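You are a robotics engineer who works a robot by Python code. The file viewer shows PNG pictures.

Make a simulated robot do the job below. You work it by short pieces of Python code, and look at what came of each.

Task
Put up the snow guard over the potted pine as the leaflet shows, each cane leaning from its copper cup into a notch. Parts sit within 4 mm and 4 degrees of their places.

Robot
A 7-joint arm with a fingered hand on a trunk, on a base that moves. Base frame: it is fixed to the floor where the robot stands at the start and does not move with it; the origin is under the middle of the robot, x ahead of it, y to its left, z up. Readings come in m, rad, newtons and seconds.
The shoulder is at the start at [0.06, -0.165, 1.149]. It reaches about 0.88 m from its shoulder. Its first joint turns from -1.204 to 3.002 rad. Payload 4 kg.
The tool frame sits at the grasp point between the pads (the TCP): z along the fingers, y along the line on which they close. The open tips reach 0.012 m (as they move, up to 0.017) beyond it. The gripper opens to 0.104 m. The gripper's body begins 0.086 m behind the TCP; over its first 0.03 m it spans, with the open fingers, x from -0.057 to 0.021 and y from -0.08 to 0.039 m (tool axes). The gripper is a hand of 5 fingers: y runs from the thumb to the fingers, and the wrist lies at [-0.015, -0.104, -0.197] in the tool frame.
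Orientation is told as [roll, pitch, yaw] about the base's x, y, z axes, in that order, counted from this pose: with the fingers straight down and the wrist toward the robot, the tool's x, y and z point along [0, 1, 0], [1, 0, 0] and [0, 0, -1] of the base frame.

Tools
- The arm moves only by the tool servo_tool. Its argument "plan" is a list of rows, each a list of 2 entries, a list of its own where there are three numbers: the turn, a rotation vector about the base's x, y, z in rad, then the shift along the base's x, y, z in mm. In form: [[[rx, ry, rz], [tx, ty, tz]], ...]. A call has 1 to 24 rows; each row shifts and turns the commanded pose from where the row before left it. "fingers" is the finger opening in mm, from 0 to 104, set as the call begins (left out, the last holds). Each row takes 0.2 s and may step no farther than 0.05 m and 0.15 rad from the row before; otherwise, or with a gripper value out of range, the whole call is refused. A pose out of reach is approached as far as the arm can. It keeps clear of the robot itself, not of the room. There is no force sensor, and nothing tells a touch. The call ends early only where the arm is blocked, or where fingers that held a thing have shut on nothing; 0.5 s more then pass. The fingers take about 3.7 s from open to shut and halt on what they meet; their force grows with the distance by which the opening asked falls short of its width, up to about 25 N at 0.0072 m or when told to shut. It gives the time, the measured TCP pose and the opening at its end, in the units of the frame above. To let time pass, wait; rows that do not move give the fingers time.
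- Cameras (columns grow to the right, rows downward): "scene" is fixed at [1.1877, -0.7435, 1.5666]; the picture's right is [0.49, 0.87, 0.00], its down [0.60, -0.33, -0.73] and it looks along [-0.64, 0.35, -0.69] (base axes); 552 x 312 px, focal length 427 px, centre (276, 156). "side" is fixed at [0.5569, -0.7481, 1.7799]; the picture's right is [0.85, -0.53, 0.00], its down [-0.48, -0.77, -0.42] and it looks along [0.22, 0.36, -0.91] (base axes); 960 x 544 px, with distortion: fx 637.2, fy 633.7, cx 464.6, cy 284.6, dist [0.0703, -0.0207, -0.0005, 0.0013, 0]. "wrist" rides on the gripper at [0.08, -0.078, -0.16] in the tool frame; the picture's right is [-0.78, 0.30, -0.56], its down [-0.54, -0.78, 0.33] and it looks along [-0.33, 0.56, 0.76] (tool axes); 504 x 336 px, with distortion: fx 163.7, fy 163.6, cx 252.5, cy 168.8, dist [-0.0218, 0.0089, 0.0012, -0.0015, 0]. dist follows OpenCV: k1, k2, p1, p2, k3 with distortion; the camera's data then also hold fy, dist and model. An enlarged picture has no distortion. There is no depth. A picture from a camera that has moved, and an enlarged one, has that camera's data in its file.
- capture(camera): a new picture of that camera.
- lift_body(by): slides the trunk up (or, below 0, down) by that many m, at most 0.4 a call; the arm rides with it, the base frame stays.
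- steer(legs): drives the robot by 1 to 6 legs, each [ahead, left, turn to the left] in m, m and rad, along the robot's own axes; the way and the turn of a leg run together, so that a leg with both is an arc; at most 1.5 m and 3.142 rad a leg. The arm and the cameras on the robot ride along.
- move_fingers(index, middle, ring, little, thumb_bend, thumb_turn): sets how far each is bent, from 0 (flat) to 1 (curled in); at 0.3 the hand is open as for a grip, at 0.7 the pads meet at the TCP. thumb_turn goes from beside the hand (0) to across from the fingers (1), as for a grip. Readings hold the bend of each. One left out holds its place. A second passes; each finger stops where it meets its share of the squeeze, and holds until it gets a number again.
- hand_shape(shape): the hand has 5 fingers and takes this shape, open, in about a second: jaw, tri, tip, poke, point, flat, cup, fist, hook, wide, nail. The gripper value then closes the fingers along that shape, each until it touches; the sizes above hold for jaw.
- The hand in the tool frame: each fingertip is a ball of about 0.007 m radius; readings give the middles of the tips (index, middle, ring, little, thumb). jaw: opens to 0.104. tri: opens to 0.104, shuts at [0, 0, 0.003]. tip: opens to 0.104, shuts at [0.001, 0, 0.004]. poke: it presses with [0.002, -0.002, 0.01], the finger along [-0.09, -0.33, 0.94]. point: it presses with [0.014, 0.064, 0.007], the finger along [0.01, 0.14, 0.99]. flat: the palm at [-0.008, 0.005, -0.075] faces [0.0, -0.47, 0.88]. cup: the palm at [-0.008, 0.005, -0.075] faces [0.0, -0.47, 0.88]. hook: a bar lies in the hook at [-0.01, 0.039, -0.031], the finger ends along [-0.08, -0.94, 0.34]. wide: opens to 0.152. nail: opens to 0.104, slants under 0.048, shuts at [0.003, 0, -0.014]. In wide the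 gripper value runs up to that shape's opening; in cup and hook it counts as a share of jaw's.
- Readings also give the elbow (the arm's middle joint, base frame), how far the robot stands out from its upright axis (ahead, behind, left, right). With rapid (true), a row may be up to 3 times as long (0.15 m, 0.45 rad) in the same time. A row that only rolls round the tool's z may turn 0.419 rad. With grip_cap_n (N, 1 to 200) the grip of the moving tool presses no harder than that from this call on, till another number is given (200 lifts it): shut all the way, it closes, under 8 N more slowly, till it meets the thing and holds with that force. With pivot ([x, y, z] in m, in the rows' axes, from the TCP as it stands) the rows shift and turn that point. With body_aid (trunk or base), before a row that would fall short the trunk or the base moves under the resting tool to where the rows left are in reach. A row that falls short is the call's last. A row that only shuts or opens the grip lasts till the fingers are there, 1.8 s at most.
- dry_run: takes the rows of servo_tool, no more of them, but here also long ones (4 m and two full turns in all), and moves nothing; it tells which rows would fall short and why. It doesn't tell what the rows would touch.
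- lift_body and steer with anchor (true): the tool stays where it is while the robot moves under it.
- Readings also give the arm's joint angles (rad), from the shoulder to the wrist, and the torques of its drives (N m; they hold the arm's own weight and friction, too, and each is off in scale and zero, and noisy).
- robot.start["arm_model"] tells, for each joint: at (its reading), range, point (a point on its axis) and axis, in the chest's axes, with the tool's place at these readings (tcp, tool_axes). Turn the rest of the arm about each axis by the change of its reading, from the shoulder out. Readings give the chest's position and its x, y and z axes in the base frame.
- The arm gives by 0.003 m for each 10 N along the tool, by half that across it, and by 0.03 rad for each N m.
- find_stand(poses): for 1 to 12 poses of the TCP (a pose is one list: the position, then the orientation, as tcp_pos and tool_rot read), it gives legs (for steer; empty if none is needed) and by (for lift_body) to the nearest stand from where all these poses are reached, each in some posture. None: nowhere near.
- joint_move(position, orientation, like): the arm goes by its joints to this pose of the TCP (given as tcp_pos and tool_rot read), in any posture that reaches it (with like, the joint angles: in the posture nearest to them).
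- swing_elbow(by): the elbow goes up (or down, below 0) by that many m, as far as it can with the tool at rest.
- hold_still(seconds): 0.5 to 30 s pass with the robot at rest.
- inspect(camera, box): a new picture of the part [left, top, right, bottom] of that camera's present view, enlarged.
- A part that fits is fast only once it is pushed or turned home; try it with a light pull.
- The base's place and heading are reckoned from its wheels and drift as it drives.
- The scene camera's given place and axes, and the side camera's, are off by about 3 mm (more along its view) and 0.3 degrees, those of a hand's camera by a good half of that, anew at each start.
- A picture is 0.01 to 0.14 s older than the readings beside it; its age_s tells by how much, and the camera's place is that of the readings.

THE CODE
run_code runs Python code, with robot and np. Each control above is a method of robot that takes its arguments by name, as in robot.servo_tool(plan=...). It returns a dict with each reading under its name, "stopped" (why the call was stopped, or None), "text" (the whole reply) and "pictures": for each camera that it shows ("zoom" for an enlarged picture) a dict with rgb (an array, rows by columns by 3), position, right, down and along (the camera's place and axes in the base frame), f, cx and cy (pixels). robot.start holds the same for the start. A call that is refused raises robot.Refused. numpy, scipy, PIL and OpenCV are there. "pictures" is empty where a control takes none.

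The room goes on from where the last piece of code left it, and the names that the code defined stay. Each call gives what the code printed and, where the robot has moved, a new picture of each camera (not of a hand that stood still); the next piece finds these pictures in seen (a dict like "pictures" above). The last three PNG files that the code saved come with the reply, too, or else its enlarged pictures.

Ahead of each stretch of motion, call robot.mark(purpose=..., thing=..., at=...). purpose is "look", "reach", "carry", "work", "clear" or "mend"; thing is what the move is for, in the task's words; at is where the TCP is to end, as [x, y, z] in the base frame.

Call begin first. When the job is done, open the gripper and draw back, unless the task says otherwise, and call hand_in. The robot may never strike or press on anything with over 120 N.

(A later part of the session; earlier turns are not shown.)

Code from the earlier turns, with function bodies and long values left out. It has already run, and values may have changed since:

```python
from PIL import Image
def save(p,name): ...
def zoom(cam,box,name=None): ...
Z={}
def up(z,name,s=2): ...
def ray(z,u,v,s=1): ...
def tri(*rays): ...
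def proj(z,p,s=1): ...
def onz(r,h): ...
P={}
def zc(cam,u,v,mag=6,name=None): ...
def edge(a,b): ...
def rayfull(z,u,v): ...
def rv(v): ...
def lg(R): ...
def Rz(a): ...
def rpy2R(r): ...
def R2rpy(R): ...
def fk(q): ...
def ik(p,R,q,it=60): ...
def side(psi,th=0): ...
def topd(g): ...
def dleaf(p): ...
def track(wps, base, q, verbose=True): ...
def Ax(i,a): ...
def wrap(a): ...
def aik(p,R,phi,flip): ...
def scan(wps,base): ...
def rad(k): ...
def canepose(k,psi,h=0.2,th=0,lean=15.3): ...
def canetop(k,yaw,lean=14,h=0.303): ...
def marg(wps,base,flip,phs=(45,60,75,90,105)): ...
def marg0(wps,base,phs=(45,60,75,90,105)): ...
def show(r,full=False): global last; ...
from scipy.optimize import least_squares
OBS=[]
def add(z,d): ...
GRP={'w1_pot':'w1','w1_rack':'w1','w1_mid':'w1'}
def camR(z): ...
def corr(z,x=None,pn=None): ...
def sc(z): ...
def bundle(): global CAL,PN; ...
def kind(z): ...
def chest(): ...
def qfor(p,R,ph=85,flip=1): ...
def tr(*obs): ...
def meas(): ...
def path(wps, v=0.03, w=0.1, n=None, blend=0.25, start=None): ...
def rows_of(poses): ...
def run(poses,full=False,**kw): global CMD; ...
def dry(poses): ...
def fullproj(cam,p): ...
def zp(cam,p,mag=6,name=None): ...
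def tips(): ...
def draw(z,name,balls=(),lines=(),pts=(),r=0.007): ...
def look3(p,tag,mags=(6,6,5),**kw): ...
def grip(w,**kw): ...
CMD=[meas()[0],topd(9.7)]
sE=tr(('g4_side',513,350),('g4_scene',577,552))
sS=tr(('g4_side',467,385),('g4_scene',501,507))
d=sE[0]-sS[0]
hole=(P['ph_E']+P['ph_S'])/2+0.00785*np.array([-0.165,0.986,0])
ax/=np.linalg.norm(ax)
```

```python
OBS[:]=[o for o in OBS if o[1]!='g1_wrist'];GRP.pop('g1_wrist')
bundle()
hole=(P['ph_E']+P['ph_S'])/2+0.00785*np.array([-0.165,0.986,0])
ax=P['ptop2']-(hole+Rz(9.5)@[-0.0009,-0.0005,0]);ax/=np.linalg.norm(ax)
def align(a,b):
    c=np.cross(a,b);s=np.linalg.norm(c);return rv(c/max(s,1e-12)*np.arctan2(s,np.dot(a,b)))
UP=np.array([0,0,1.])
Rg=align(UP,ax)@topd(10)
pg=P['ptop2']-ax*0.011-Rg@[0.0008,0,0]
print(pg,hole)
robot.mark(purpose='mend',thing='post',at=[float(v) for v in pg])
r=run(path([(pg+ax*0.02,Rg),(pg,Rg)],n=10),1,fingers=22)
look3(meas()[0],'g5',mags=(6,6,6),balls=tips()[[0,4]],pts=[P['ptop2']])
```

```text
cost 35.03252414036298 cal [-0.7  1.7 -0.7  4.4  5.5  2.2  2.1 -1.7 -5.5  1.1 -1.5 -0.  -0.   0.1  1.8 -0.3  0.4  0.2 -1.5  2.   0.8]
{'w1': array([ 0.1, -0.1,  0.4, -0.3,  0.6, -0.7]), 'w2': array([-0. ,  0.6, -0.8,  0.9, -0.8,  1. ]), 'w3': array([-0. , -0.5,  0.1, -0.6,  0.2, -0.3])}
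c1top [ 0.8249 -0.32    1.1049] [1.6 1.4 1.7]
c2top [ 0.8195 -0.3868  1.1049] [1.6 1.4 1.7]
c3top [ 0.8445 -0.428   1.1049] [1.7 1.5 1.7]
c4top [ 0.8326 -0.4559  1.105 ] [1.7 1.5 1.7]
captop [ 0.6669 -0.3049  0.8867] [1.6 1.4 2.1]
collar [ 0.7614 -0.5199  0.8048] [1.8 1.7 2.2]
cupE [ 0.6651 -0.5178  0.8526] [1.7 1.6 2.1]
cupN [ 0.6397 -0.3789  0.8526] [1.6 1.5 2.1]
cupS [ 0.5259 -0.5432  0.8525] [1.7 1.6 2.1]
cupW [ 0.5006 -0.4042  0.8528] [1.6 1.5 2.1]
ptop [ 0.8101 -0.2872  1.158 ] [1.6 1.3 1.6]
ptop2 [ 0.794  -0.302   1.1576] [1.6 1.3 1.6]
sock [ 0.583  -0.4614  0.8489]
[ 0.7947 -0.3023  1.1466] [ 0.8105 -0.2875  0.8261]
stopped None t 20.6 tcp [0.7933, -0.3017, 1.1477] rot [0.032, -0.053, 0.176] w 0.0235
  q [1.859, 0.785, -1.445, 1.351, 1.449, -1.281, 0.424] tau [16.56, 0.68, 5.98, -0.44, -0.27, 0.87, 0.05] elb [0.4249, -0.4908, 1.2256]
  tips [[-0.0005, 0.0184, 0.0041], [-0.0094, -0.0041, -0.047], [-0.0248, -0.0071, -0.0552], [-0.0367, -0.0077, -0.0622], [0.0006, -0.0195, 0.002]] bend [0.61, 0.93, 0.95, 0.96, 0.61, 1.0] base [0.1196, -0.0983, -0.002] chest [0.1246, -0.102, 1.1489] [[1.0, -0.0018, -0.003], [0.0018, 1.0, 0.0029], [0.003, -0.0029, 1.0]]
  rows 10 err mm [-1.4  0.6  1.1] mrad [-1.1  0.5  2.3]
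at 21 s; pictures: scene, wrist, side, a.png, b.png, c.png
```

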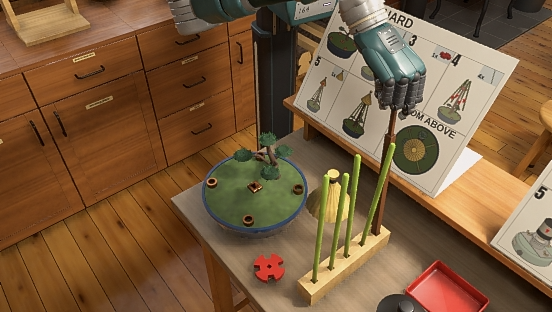

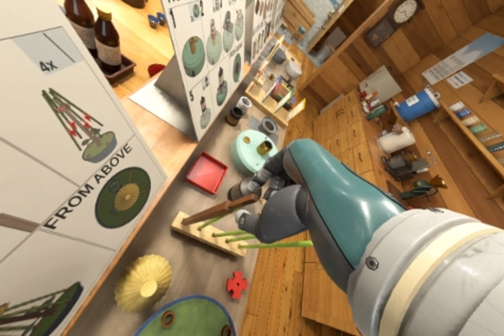

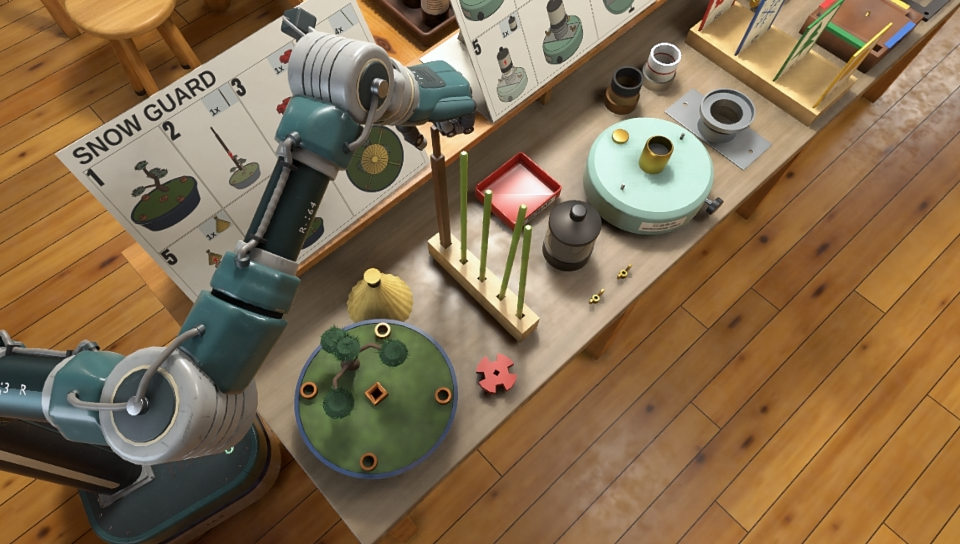

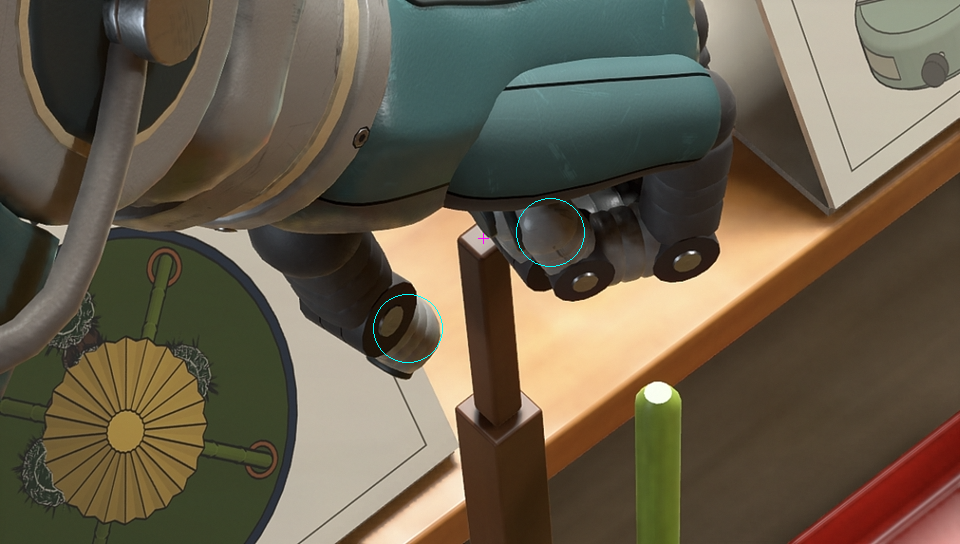

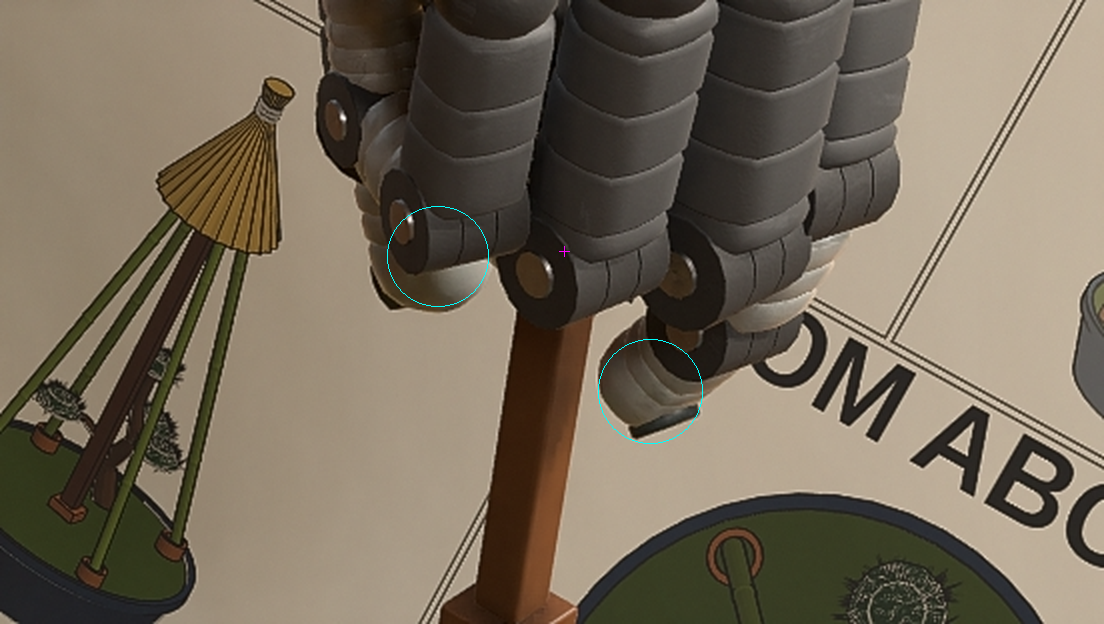

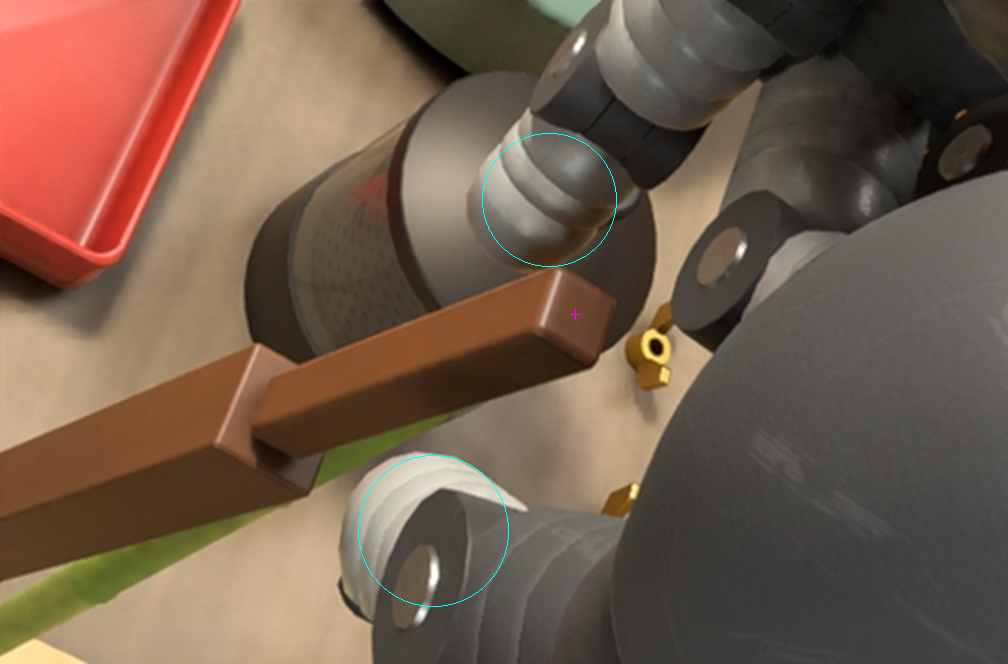

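```python
r=grip(0,grip_cap_n=6)
look3(meas()[0],'g6',mags=(6,6,6),balls=tips()[[0,4]],pts=[P['ptop2']])
```

```text
stopped None t 22.5 tcp [0.7938, -0.3017, 1.1475] rot [0.032, -0.053, 0.176] w 0.0053
  q [1.859, 0.785, -1.445, 1.349, 1.449, -1.279, 0.424] tau [16.6, 0.8, 6.08, -0.6, -0.18, 0.74, 0.0] elb [0.4249, -0.4908, 1.2256]
  tips [[0.0011, 0.0098, 0.0034], [-0.0083, -0.0024, -0.0518], [-0.0242, -0.0074, -0.0614], [-0.0365, -0.0065, -0.0668], [0.0001, -0.0089, 0.0019]] bend [0.67, 0.96, 0.99, 1.0, 0.68, 1.0] base [0.1196, -0.0983, -0.002] chest [0.1249, -0.1019, 1.1489] [[1.0, -0.0017, -0.0033], [0.0017, 1.0, 0.0029], [0.0033, -0.0029, 1.0]]
  rows 1 err mm [-0.9  0.6  0.9] mrad [-1.1  0.5  2.3]
at 22 s; pictures: scene, wrist, side, a.png, b.png, c.png
```

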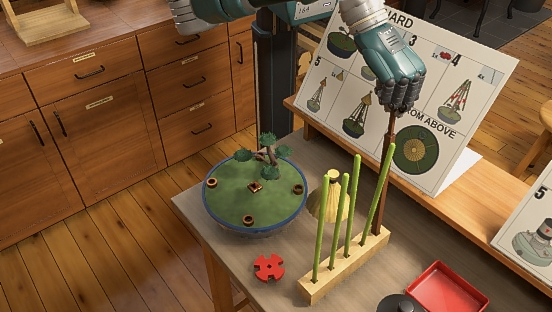

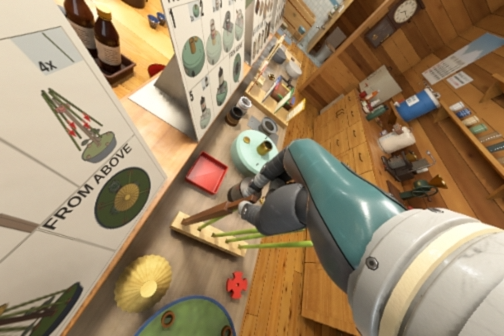

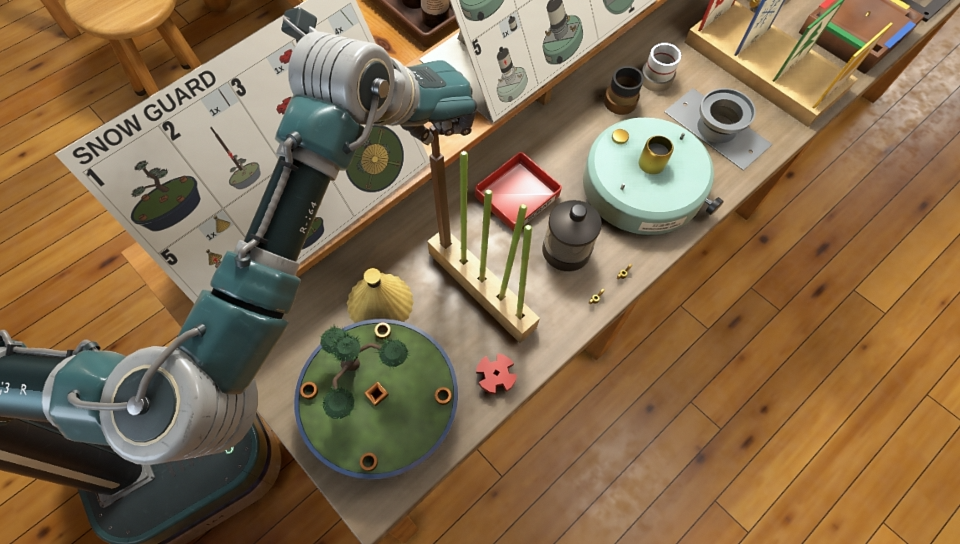

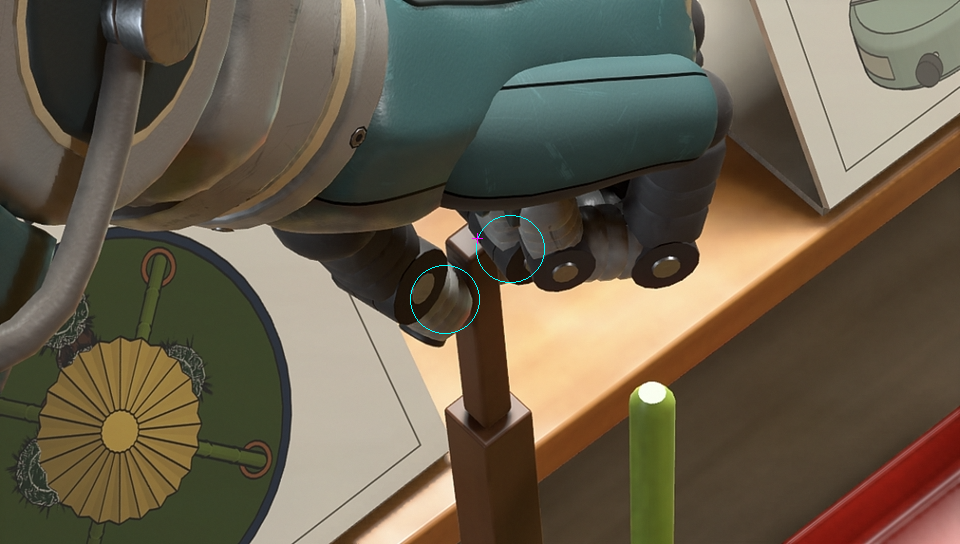

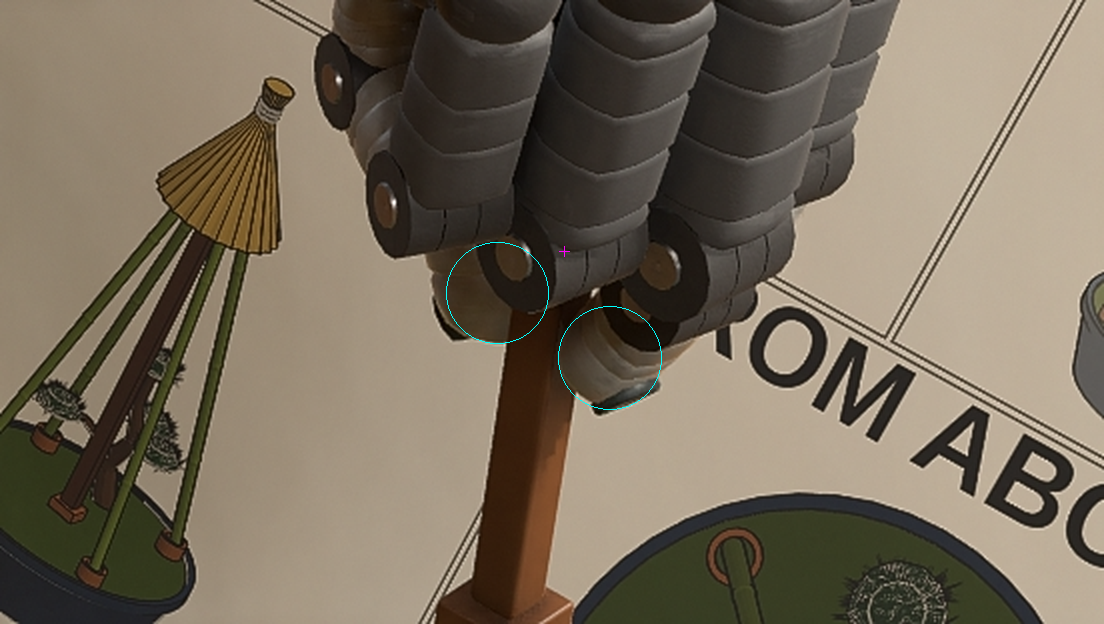

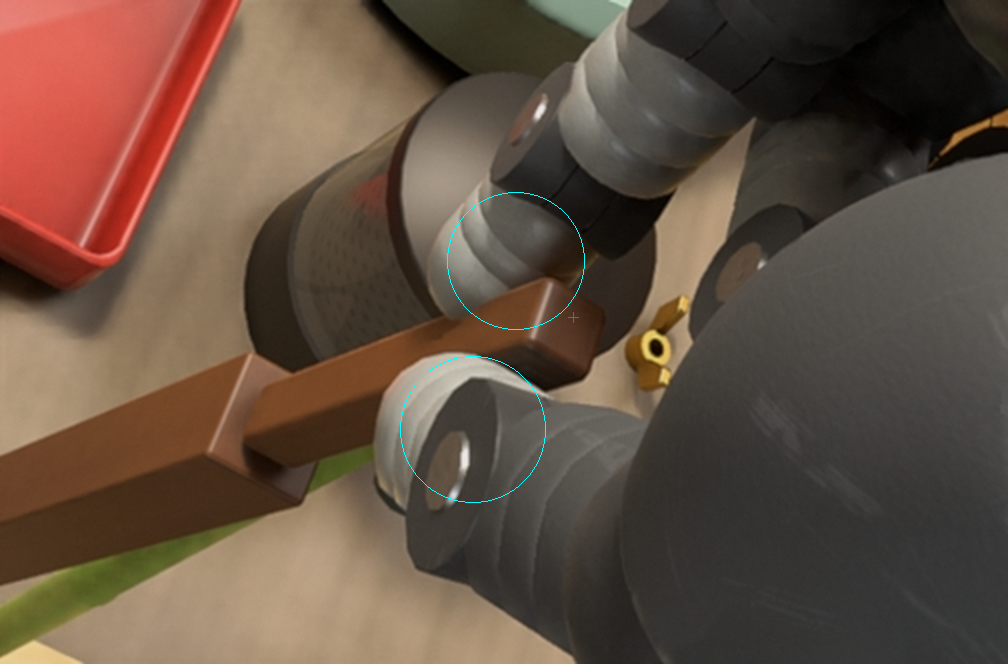

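```python
robot.mark(purpose='carry',thing='post',at=[0.583,-0.4614,1.17])
r=run(path([([hole[0],hole[1]-0.0005,1.169],topd(10))],n=6),1)
look3(meas()[0],'g7',mags=(6,0,6),balls=tips()[[0,4]])
Z['g7b']=zp('side',P['ph_S'],8,'b.png')
```

```text
stopped None t 24.3 tcp [0.8094, -0.2878, 1.1695] rot [-0.001, -0.003, 0.178] w 0.0052
  q [1.901, 0.66, -1.447, 1.185, 1.459, -1.361, 0.363] tau [18.48, 0.77, 5.29, -0.88, -0.31, 0.74, 0.0] elb [0.4454, -0.4571, 1.2431]
  tips [[0.0019, 0.0094, 0.0045], [-0.0092, -0.0014, -0.0594], [-0.0251, -0.0041, -0.0661], [-0.0371, -0.0054, -0.0702], [0.0001, -0.0089, 0.0019]] bend [0.67, 1.0, 1.0, 1.0, 0.68, 1.0] base [0.1196, -0.0983, -0.002] chest [0.1248, -0.1018, 1.1489] [[1.0, -0.0018, -0.0032], [0.0018, 1.0, 0.0028], [0.0032, -0.0028, 1.0]]
  rows 6 err mm [-1.1  0.2  0.5] mrad [-0.5 -3.1  3.5]
at 24 s; pictures: scene, wrist, side, a.png, c.png, b.png
```

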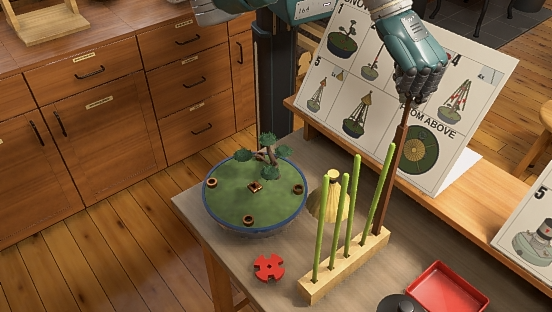

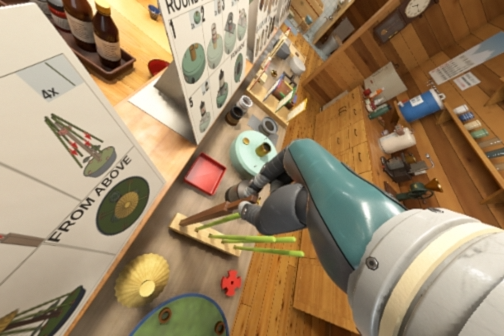

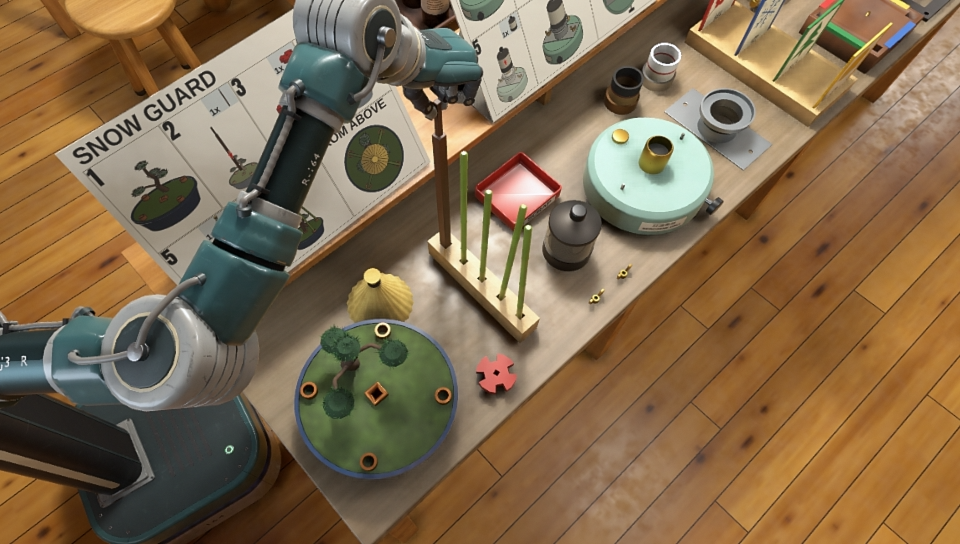

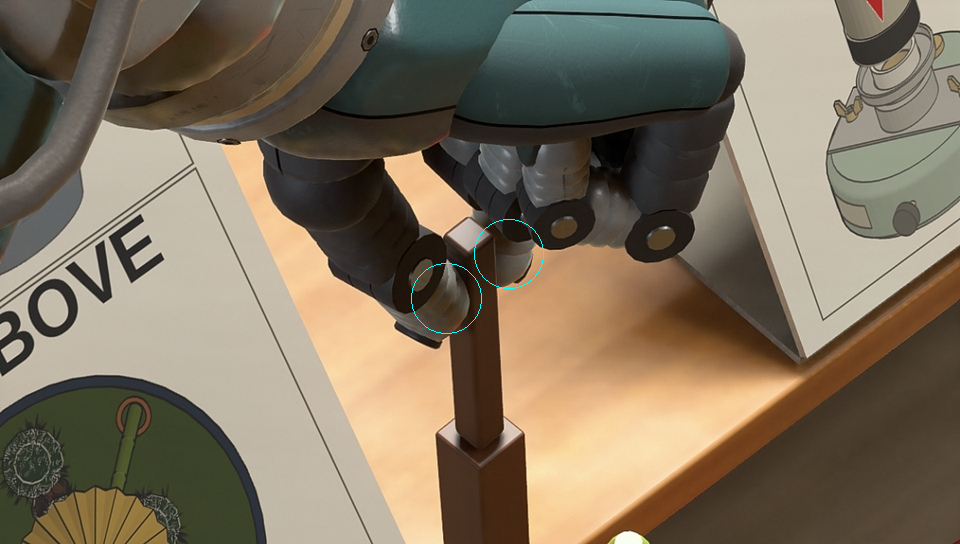

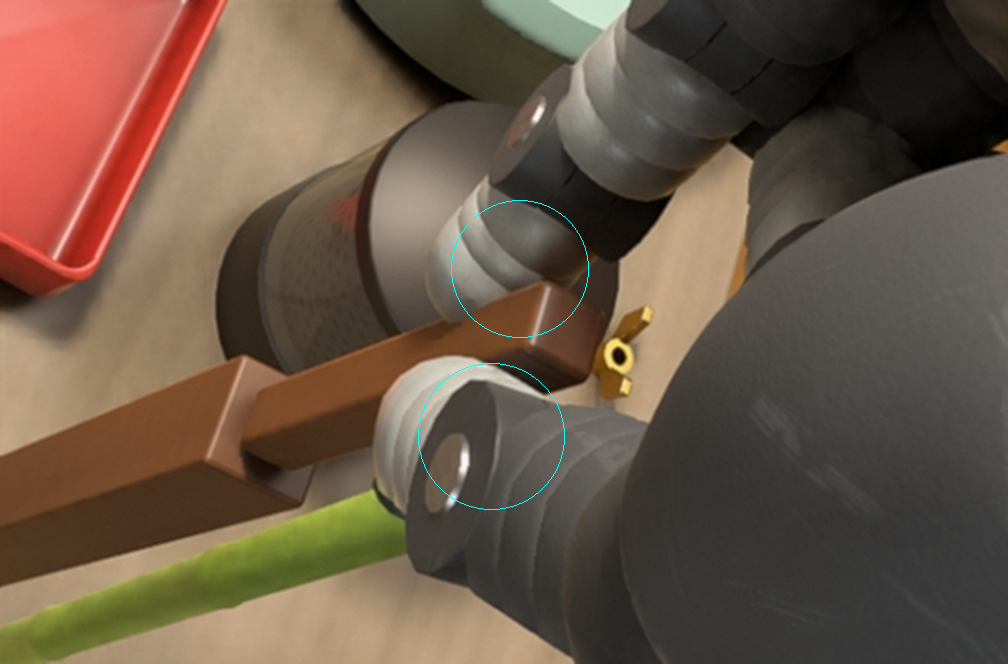

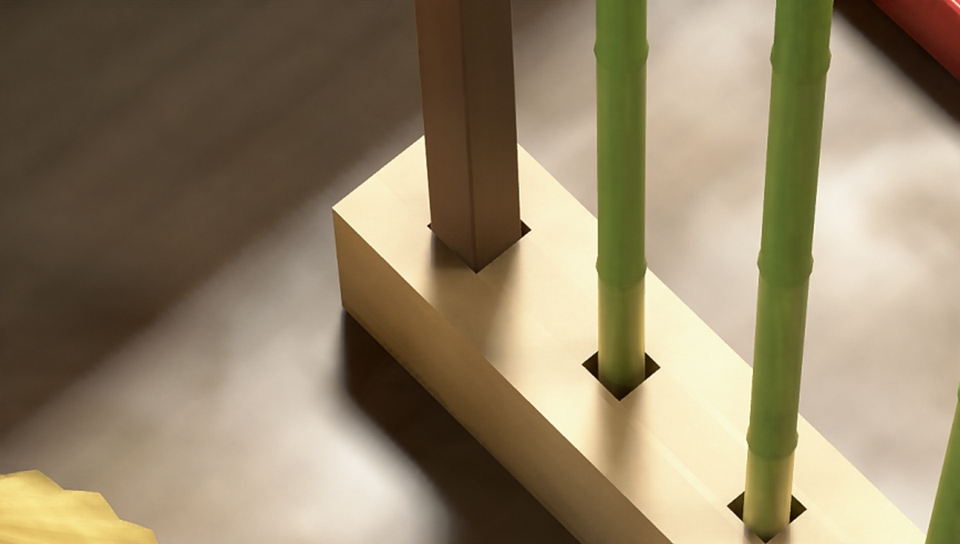

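```python
Rp=topd(10)
ps_=path([([0.8105,-0.288,1.235],Rp),([0.745,-0.335,1.25],Rp),([0.69,-0.505,1.25],Rp),([0.60,-0.52,1.24],Rp),([0.583,-0.4614,1.222],Rp)],v=0.023,blend=0.4)
t=dry(ps_)
if 'every row' in t:
    r=run(ps_,1)
    look3(P['sock']+[0,0,0.012],'p1',mags=(9,8,6))
```

```text
22 every row is in reach
stopped None t 29.1 tcp [0.5821, -0.4607, 1.2224] rot [-0.003, -0.003, 0.178] w 0.0043
  q [2.082, 1.323, -1.297, 1.716, 1.655, -1.681, 0.251] tau [8.08, -3.68, 4.87, -1.4, -0.1, 0.83, -0.01] elb [0.2641, -0.5891, 1.2006]
  tips [[0.0019, 0.0094, 0.0045], [-0.0092, -0.0014, -0.0594], [-0.0251, -0.0041, -0.0661], [-0.0371, -0.0054, -0.0702], [0.0003, -0.0093, 0.0028]] bend [0.67, 1.0, 1.0, 1.0, 0.68, 1.0] base [0.1196, -0.0983, -0.002] chest [0.1241, -0.1045, 1.1486] [[1.0, -0.0017, -0.0016], [0.0017, 1.0, 0.0039], [0.0016, -0.0039, 1.0]]
  rows 22 err mm [-0.9  0.7  0.4] mrad [-2.4 -3.5  3.5]
at 29 s; pictures: scene, wrist, side, a.png, b.png, c.png
```

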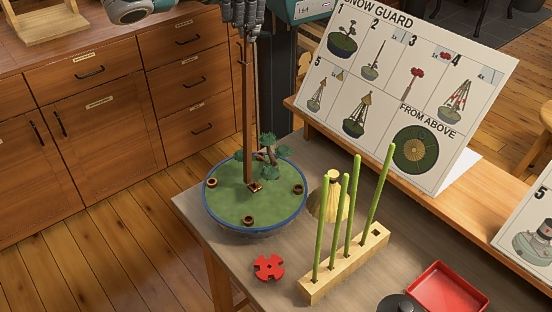

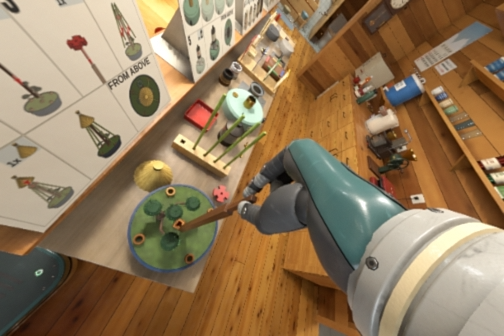

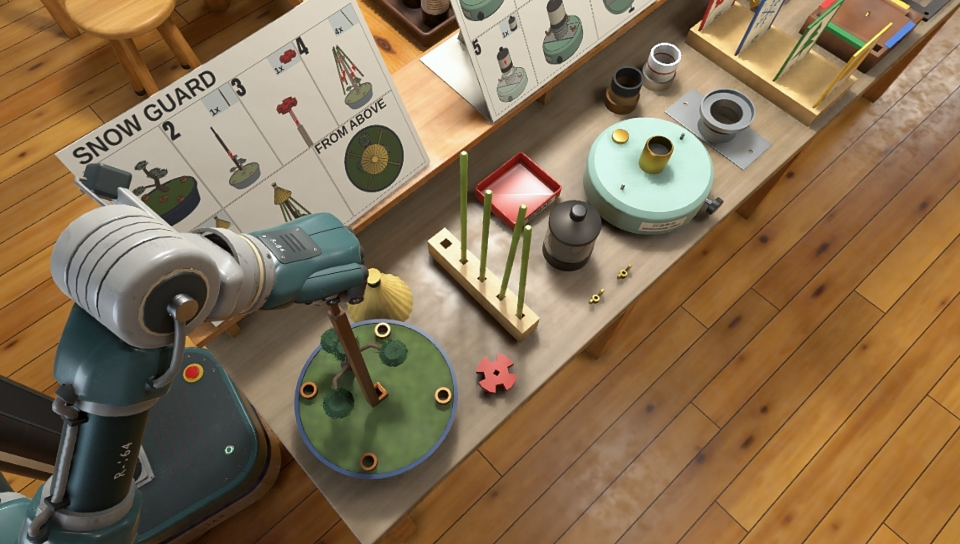

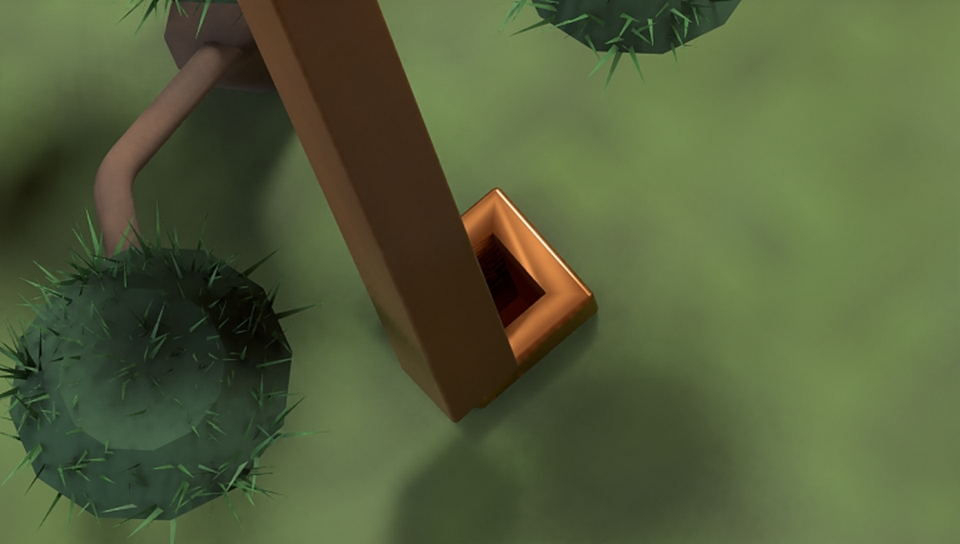

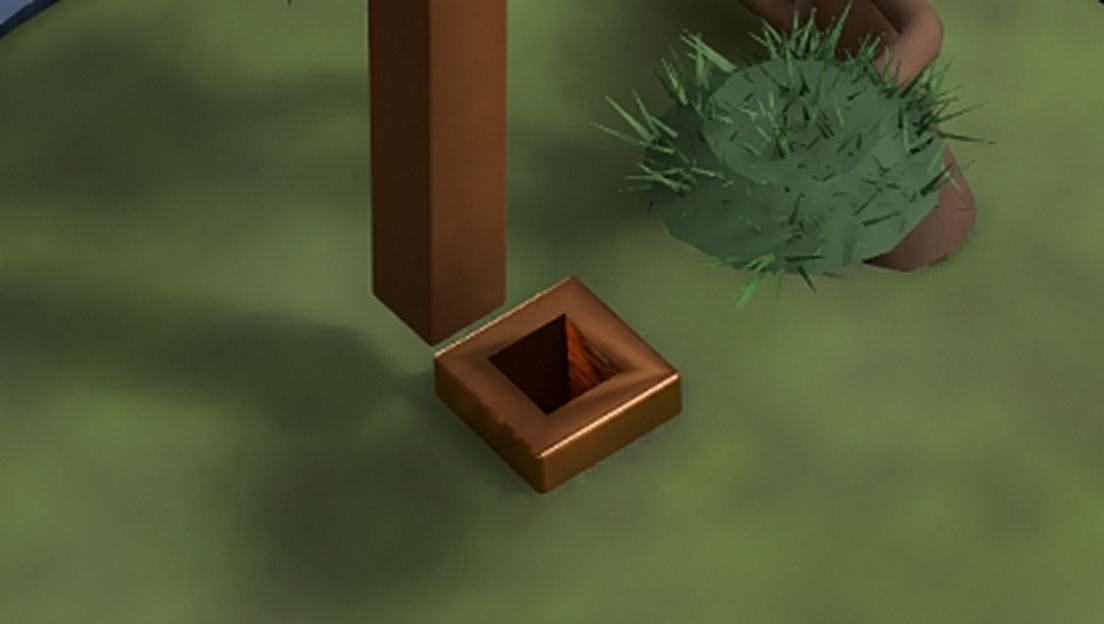

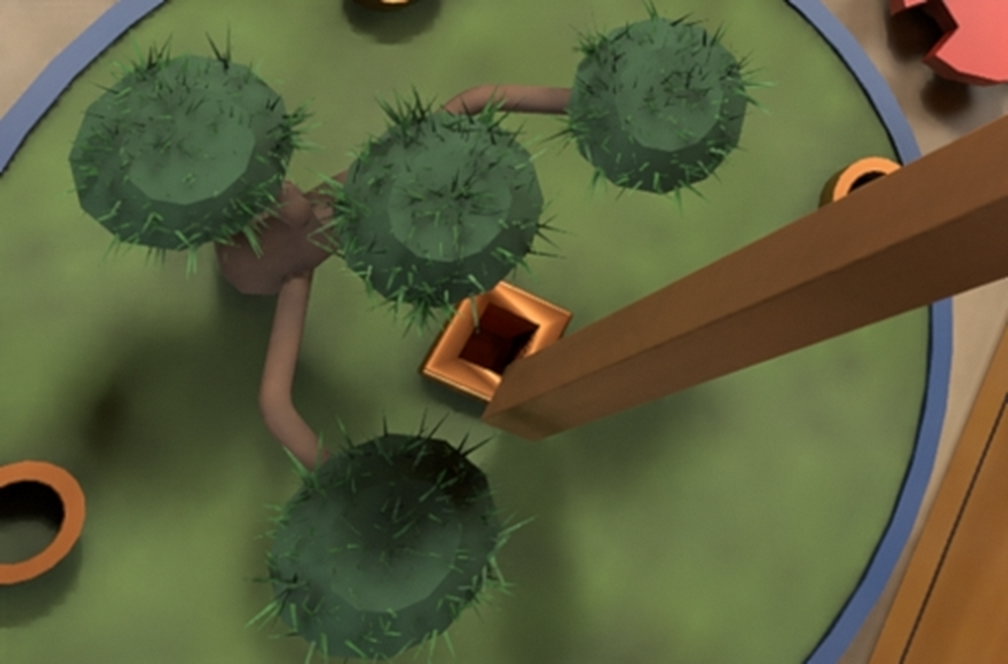

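```python
from scipy.ndimage import map_coordinates,gaussian_filter
def prep(z):
    if '_g' not in z: z['_g']=np.stack([gaussian_filter(np.asarray(z['rgb'],float)[:,:,i],0.7) for i in range(3)])
    return z['_g']
def edgepts(z,c,a,b,rng,step=4,trim=0.12,thr=3.0):
    A,B=proj(c,a),proj(c,b);L=np.linalg.norm(B-A)
    if L<6: return np.zeros((0,2))
    t=(B-A)/L;n=np.array([-t[1],t[0]]);g=prep(z);H,W=g.shape[1:]
    m=min(trim*L,6);s=np.arange(m,L-m,step);Q=A+s[:,None]*t
    Q=Q[(Q[:,0]>rng+3)&(Q[:,0]<W-rng-4)&(Q[:,1]>rng+3)&(Q[:,1]<H-rng-4)]
    if not len(Q): return np.zeros((0,2))
    o=np.arange(-rng-0.5,rng+0.51,0.25)
    G=Q[:,None,None,:]+o[None,:,None,None]*n+np.array([-1.5,0,1.5])[None,None,:,None]*t
    V=np.stack([map_coordinates(g[i],[G[...,1],G[...,0]],order=1).mean(-1) for i in range(3)],-1)
    D=np.linalg.norm(V[:,4:]-V[:,:-4],axis=-1);oo=o[2:-2];out=[]
    for q,d in zip(Q,D):
        i=d.argmax()
        if d[i]<thr or i<2 or i>len(d)-3: continue
        lo,hi=max(i-5,0),min(i+6,len(d));w=np.clip(d[lo:hi]-0.6*d[i],0,None)
        out.append(q+n*(w@oo[lo:hi])/w.sum())
    return np.array(out).reshape(-1,2)
def fit(model,x0,free,views,rngs=(8,4,2.5),name=None,prior=None,quiet=False):
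    x=np.array(x0,float);cams=[corr(z) for z in views]
    for rng in rngs:
        data=[]
        for j,(z,c) in enumerate(zip(views,cams)):
            for key,(a,b,w) in model(x,c['position']).items():
                q=edgepts(z,c,a,b,rng)
                if len(q): data.append((j,key,q,w*min(1,np.sqrt(25/len(q)))))
        def f(y):
            xx=x.copy();xx[free]=y;E=[model(xx,c['position']) for c in cams];r=[]
            for j,key,q,w in data:
                if key not in E[j]: r.append(np.zeros(len(q)));continue
                a,b,_=E[j][key];A,B=proj(cams[j],a),proj(cams[j],b);t=(B-A)/np.linalg.norm(B-A)
                r.append(w*((q-A)@[-t[1],t[0]]))
            if prior is not None: r.append(0.3*(xx-np.array(x0))[free]/np.array(prior)[free])
            return np.concatenate(r)
        s=least_squares(f,x[free],x_scale=1e-3,loss='cauchy',f_scale=max(0.4,rng/6));x[free]=s.x
    if not quiet: print('  fit n',len(s.fun),'med',np.median(np.abs(s.fun)).round(2),'inl',(np.abs(s.fun)<0.8).mean().round(2))
    if name:
        for z,c,nm in zip(views,cams,name):
            if nm!='-': draw(z,nm+'.png',lines=[e[:2] for e in model(x,c['position']).values()])
    return x
SQ=np.array([[1,1,0],[-1,1,0],[-1,-1,0],[1,-1,0.]])
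def m_square(x,o):
    R=rv([0,0,x[3]]);c=[x[:3]+R@(s*[x[4],x[5],0])/2 for s in SQ]
    return {i:(c[i],c[(i+1)%4],1) for i in range(4)}
XS=fit(m_square,np.r_[P['sock'],np.radians(10),0.0142,0.0142],[0,1,2,3,4,5],[Z['s_sock'],Z['c_sock'],Z['p1_scene'],Z['s_cups'],Z['c_cups']],rngs=(3,2,2))
print(XS[:3]*1000,np.degrees(XS[3]),XS[4:]*1000)
def Rof(x): return rv([x[3],x[4],0])@rv([0,0,x[5]])
def prism(p,R,a,r,z0,z1,o,tag,bottom=False,top=False,mid=0.5):
    E={};ol=R.T@(o-p);nr=np.array([[0,1,0],[-1,0,0],[0,-1,0],[1,0,0.]]);vis=[ol@n>a/2 for n in nr]
    for i in range(4):
        c=SQ[i]*(a/2-r);v=ol-c;v[2]=0;v/=np.linalg.norm(v);n=np.array([-v[1],v[0],0]);n*=np.sign(n@SQ[i])
        if vis[i]!=vis[i-1]: c=c+n*r;E[tag,'s',i]=(p+R@(c+[0,0,z0]),p+R@(c+[0,0,z1]),1)
        elif vis[i] and mid: c=c+SQ[i]*r*0.707;E[tag,'m',i]=(p+R@(c+[0,0,z0]),p+R@(c+[0,0,z1]),mid)
        if (bottom and vis[i]) or (top and not vis[i]):
            zz=z0+r if vis[i] else z1-r
            A=SQ[i]*(a/2-r)+[0,0,zz];B=SQ[(i+1)%4]*(a/2-r)+[0,0,zz];n=np.cross(B-A,ol-A);n/=np.linalg.norm(n);n*=np.sign(n@nr[i])
            E[tag,'e',i]=(p+R@(A+n*r),p+R@(B+n*r),1)
    return E
def m_post(x,o):
    # x: foot xyz, tilt x, tilt y, yaw, width, round, shoulder height, length, peg width
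    R=Rof(x);E=prism(x[:3],R,x[6],x[7],0,x[8],o,'b',bottom=True)
    return E
fE=tr(('p1_side',520,371),('p1_scene',433,347));fS=tr(('p1_side',456,423),('p1_scene',372,292));print(fE,fS)
foot=(fE[0]+fS[0])/2+0.0067*np.array([-0.17,0.985,0]);print(foot)
Z['p1t_side']=zp('side',[0.58,-0.463,1.15],8,'c.png');Z['p1t_scene']=zp('scene',[0.58,-0.463,1.15],6)
d=(meas()[0]-foot);d/=np.linalg.norm(d)
XP=fit(m_post,np.r_[foot,-d[1],d[0],np.radians(10),0.0137,0.0007,0.300],[0,1,2,3,4,5,6],[Z['p1_side'],Z['p1_scene'],Z['p1t_side'],Z['p1t_scene']],name='abc-')
print(XP[:3]*1000,np.degrees(XP[3:6]),XP[6:]*1000)
```

```text
fit n 175 med 0.18 inl 0.91
[ 582.9072 -461.225   848.8464] 10.149667485226823 [14.3065 13.8142]
(array([ 0.5809, -0.4792,  0.8598]), np.float64(0.02)) (array([ 0.5679, -0.482 ,  0.8608]), np.float64(0.96))
[ 0.5732 -0.474   0.8603]
  fit n 790 med 0.11 inl 0.97
[ 572.795  -474.3588  859.5781] [-2.1695  1.1804 11.5761] [ 13.9685   0.7    300.    ]
at 29 s; pictures: a.png, b.png, c.png
```

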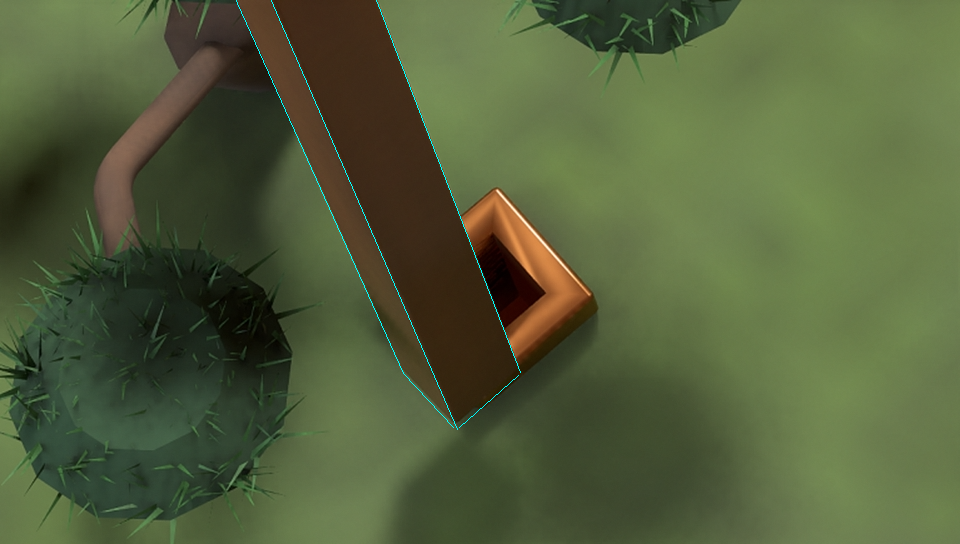

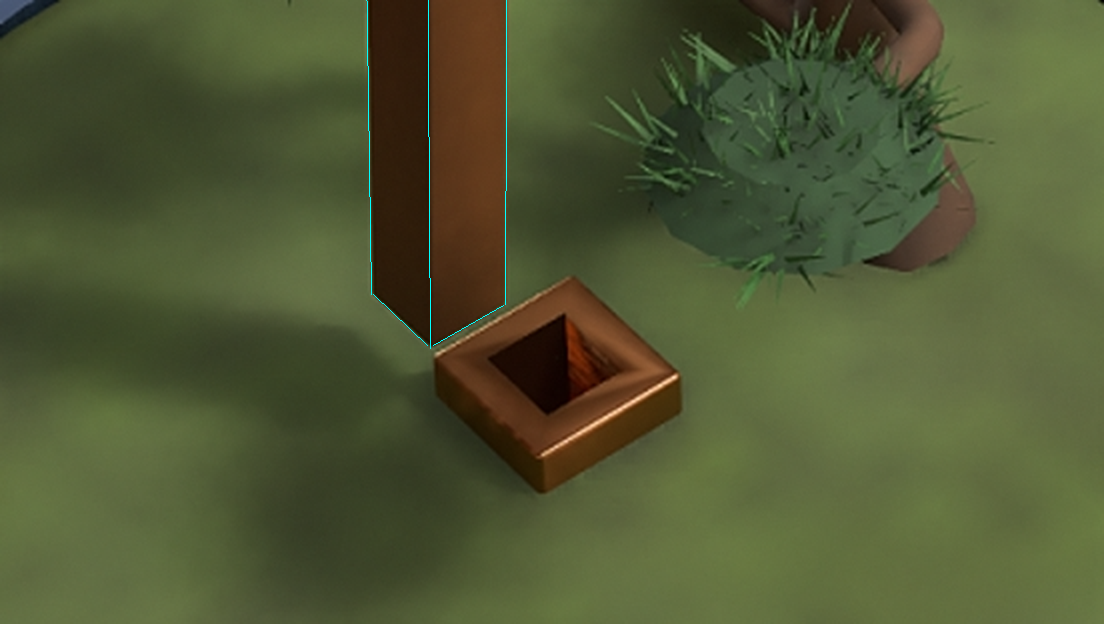

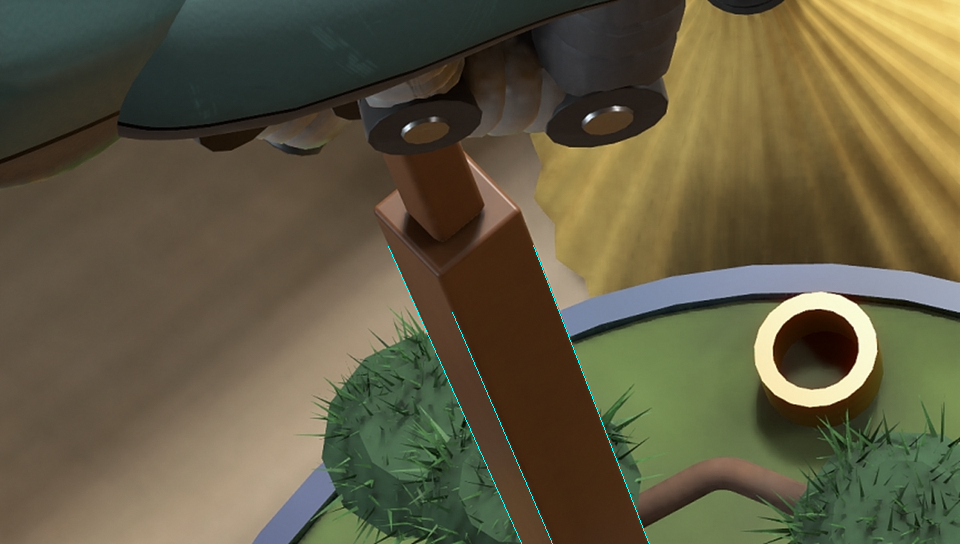

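```python
for a,b in [((299,166),(641,149)),((386,261),(537,211)),((282,351),(458,136)),((196,256),(562,75))]: print(tr(('s_sock',*a),('c_sock',*b)))
for k in 'NESW': print(P['so_'+k])
def crop(z,p,half,s,gam=1.0):
    u,v=proj(corr(z),p);a=np.asarray(z['rgb']).astype(float);a=(255*(a/255)**gam).astype(np.uint8)
    return Image.fromarray(a).crop([int(u-half),int(v-half),int(u+half),int(v+half)]).resize((s,s),Image.BICUBIC)
def strip(ims,name):
    W=sum(i.width for i in ims);o=Image.new('RGB',(W,ims[0].height));x=0
    for i in ims: o.paste(i,(x,0));x+=i.width
    o.save(name)
za=zp('scene',P['sock'],16);zb=zp('side',P['sock'],18);zw=zp('wrist',P['sock'],16)
strip([crop(Z['s_sock'],P['sock'],105,640,0.6),crop(za,P['sock'],130,640,0.6)],'a.png')
strip([crop(zb,P['sock'],250,640,0.6),crop(zw,P['sock'],120,640,0.6)],'b.png')
```

```text
(array([ 0.5928, -0.4465,  0.8482]), np.float64(0.01))
(array([ 0.5977, -0.4713,  0.8486]), np.float64(0.14))
(array([ 0.5731, -0.4759,  0.8484]), np.float64(0.24))
(array([ 0.5682, -0.4512,  0.8481]), np.float64(0.59))
[ 0.589  -0.4536  0.8488]
[ 0.5911 -0.4669  0.8489]
[ 0.5771 -0.4694  0.8489]
[ 0.5748 -0.4558  0.8489]
at 29 s; pictures: a.png, b.png
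```

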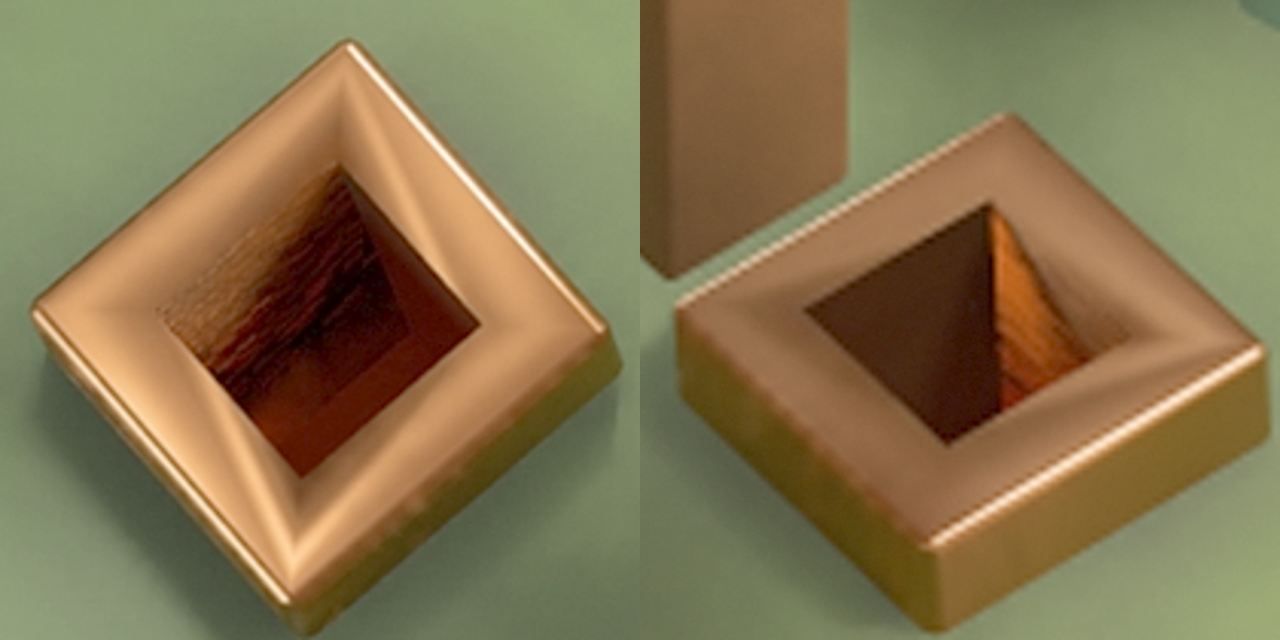

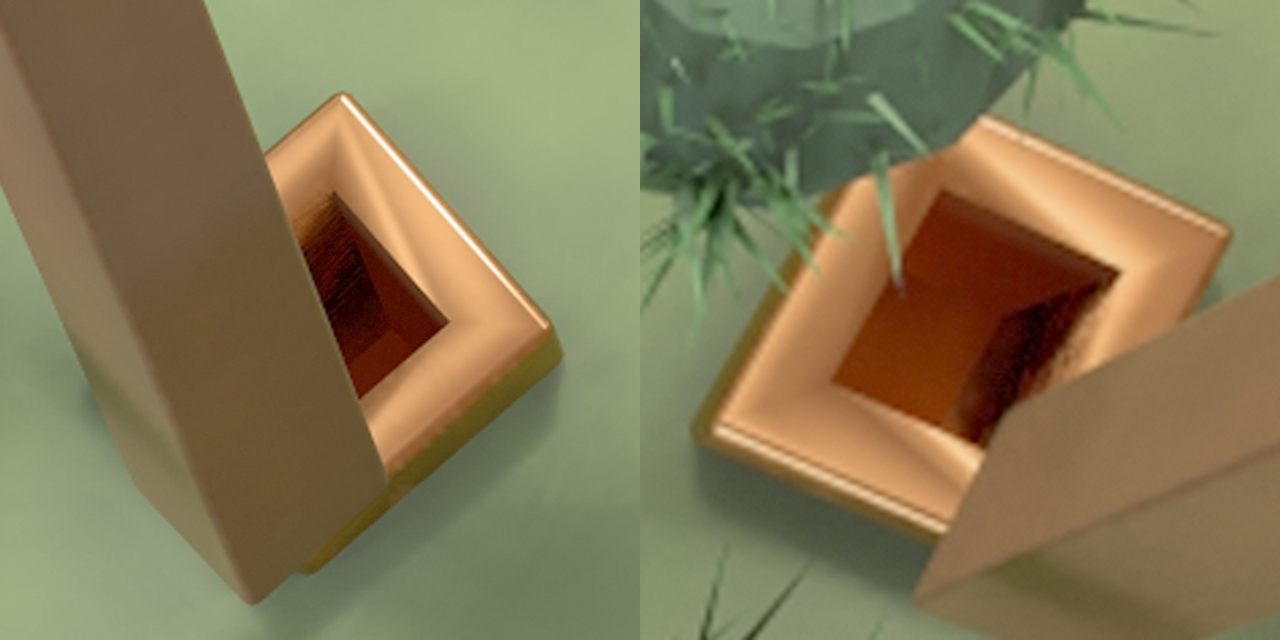

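```python
def m_sq3(x,o):
    E=m_square(np.r_[x[:5],x[4]],o);E.pop(0);return E
XS=fit(m_sq3,np.r_[XS[:4],0.0143],[0,1,2,3,4],[Z['s_sock'],Z['c_sock'],Z['p1_scene'],Z['s_cups'],Z['c_cups'],za],rngs=(3,2,2))
print(XS[:3]*1000,np.degrees(XS[3]),XS[4:]*1000)
XP[8]=0.311
def target_for(x,pt,Rt):
    # the command that moves the held part (pose x) to pose pt,Rt
    D=Rt@Rof(x).T;p,R=meas()
    return CMD[0]+(pt+D@(p-x[:3])-p),D@CMD[1]
def mpost(guess,name='ab--',rngs=(12,6,3,2.5),ztop=None):
    global XP
    g=np.array(guess,float)
    V=[zp('side',P['sock']+[0,0,0.012],9),zp('scene',P['sock']+[0,0,0.012],8),zp('side',g[:3]+Rof(g)@[0,0,0.28],8),zp('scene',g[:3]+Rof(g)@[0,0,0.28],6)]
    XP=fit(m_post,g,[0,1,2,3,4,5],V,rngs=rngs,name=name)
    print('foot off (u,v,z) mm',(Rz(-10.1)@(XP[:3]-XS[:3])*1000).round(2),'xy',((XP[:3]-XS[:3])*1000).round(2),'tilt',np.degrees(XP[3:5]).round(2),'dyaw',np.degrees(XP[5]-XS[3]).round(2))
    return V
tg=target_for(XP,XS[:3]+[0,0,0.0025],rv([0,0,XS[3]]))
r=run(path([tg],n=6))
V=mpost(np.r_[XS[:3]+[0,0,0.0025],0,0,XS[3],XP[6:]],name='abc-')
```

```text
fit n 204 med 0.19 inl 0.99
[ 582.8696 -460.953   848.6408] 10.21026766651618 [14.3242]
stopped None t 30.5 tcp [0.5855, -0.4626, 1.2138] rot [0.029, -0.034, 0.156] w 0.0043
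  q [2.058, 1.356, -1.295, 1.742, 1.66, -1.625, 0.281] tau [7.67, -2.92, 5.32, -0.89, -0.25, 0.96, 0.08] elb [0.257, -0.5951, 1.1942]
  rows 6 err mm [-0.1 -0.8 -0.1] mrad [-3.6 -7.8  5.6]
  fit n 826 med 0.09 inl 0.99
foot off (u,v,z) mm [-0.54  0.66  1.32] xy [-0.65  0.56  1.32] tilt [0.03 0.15] dyaw 0.26
at 30 s; pictures: scene, wrist, side, a.png, b.png, c.png
```

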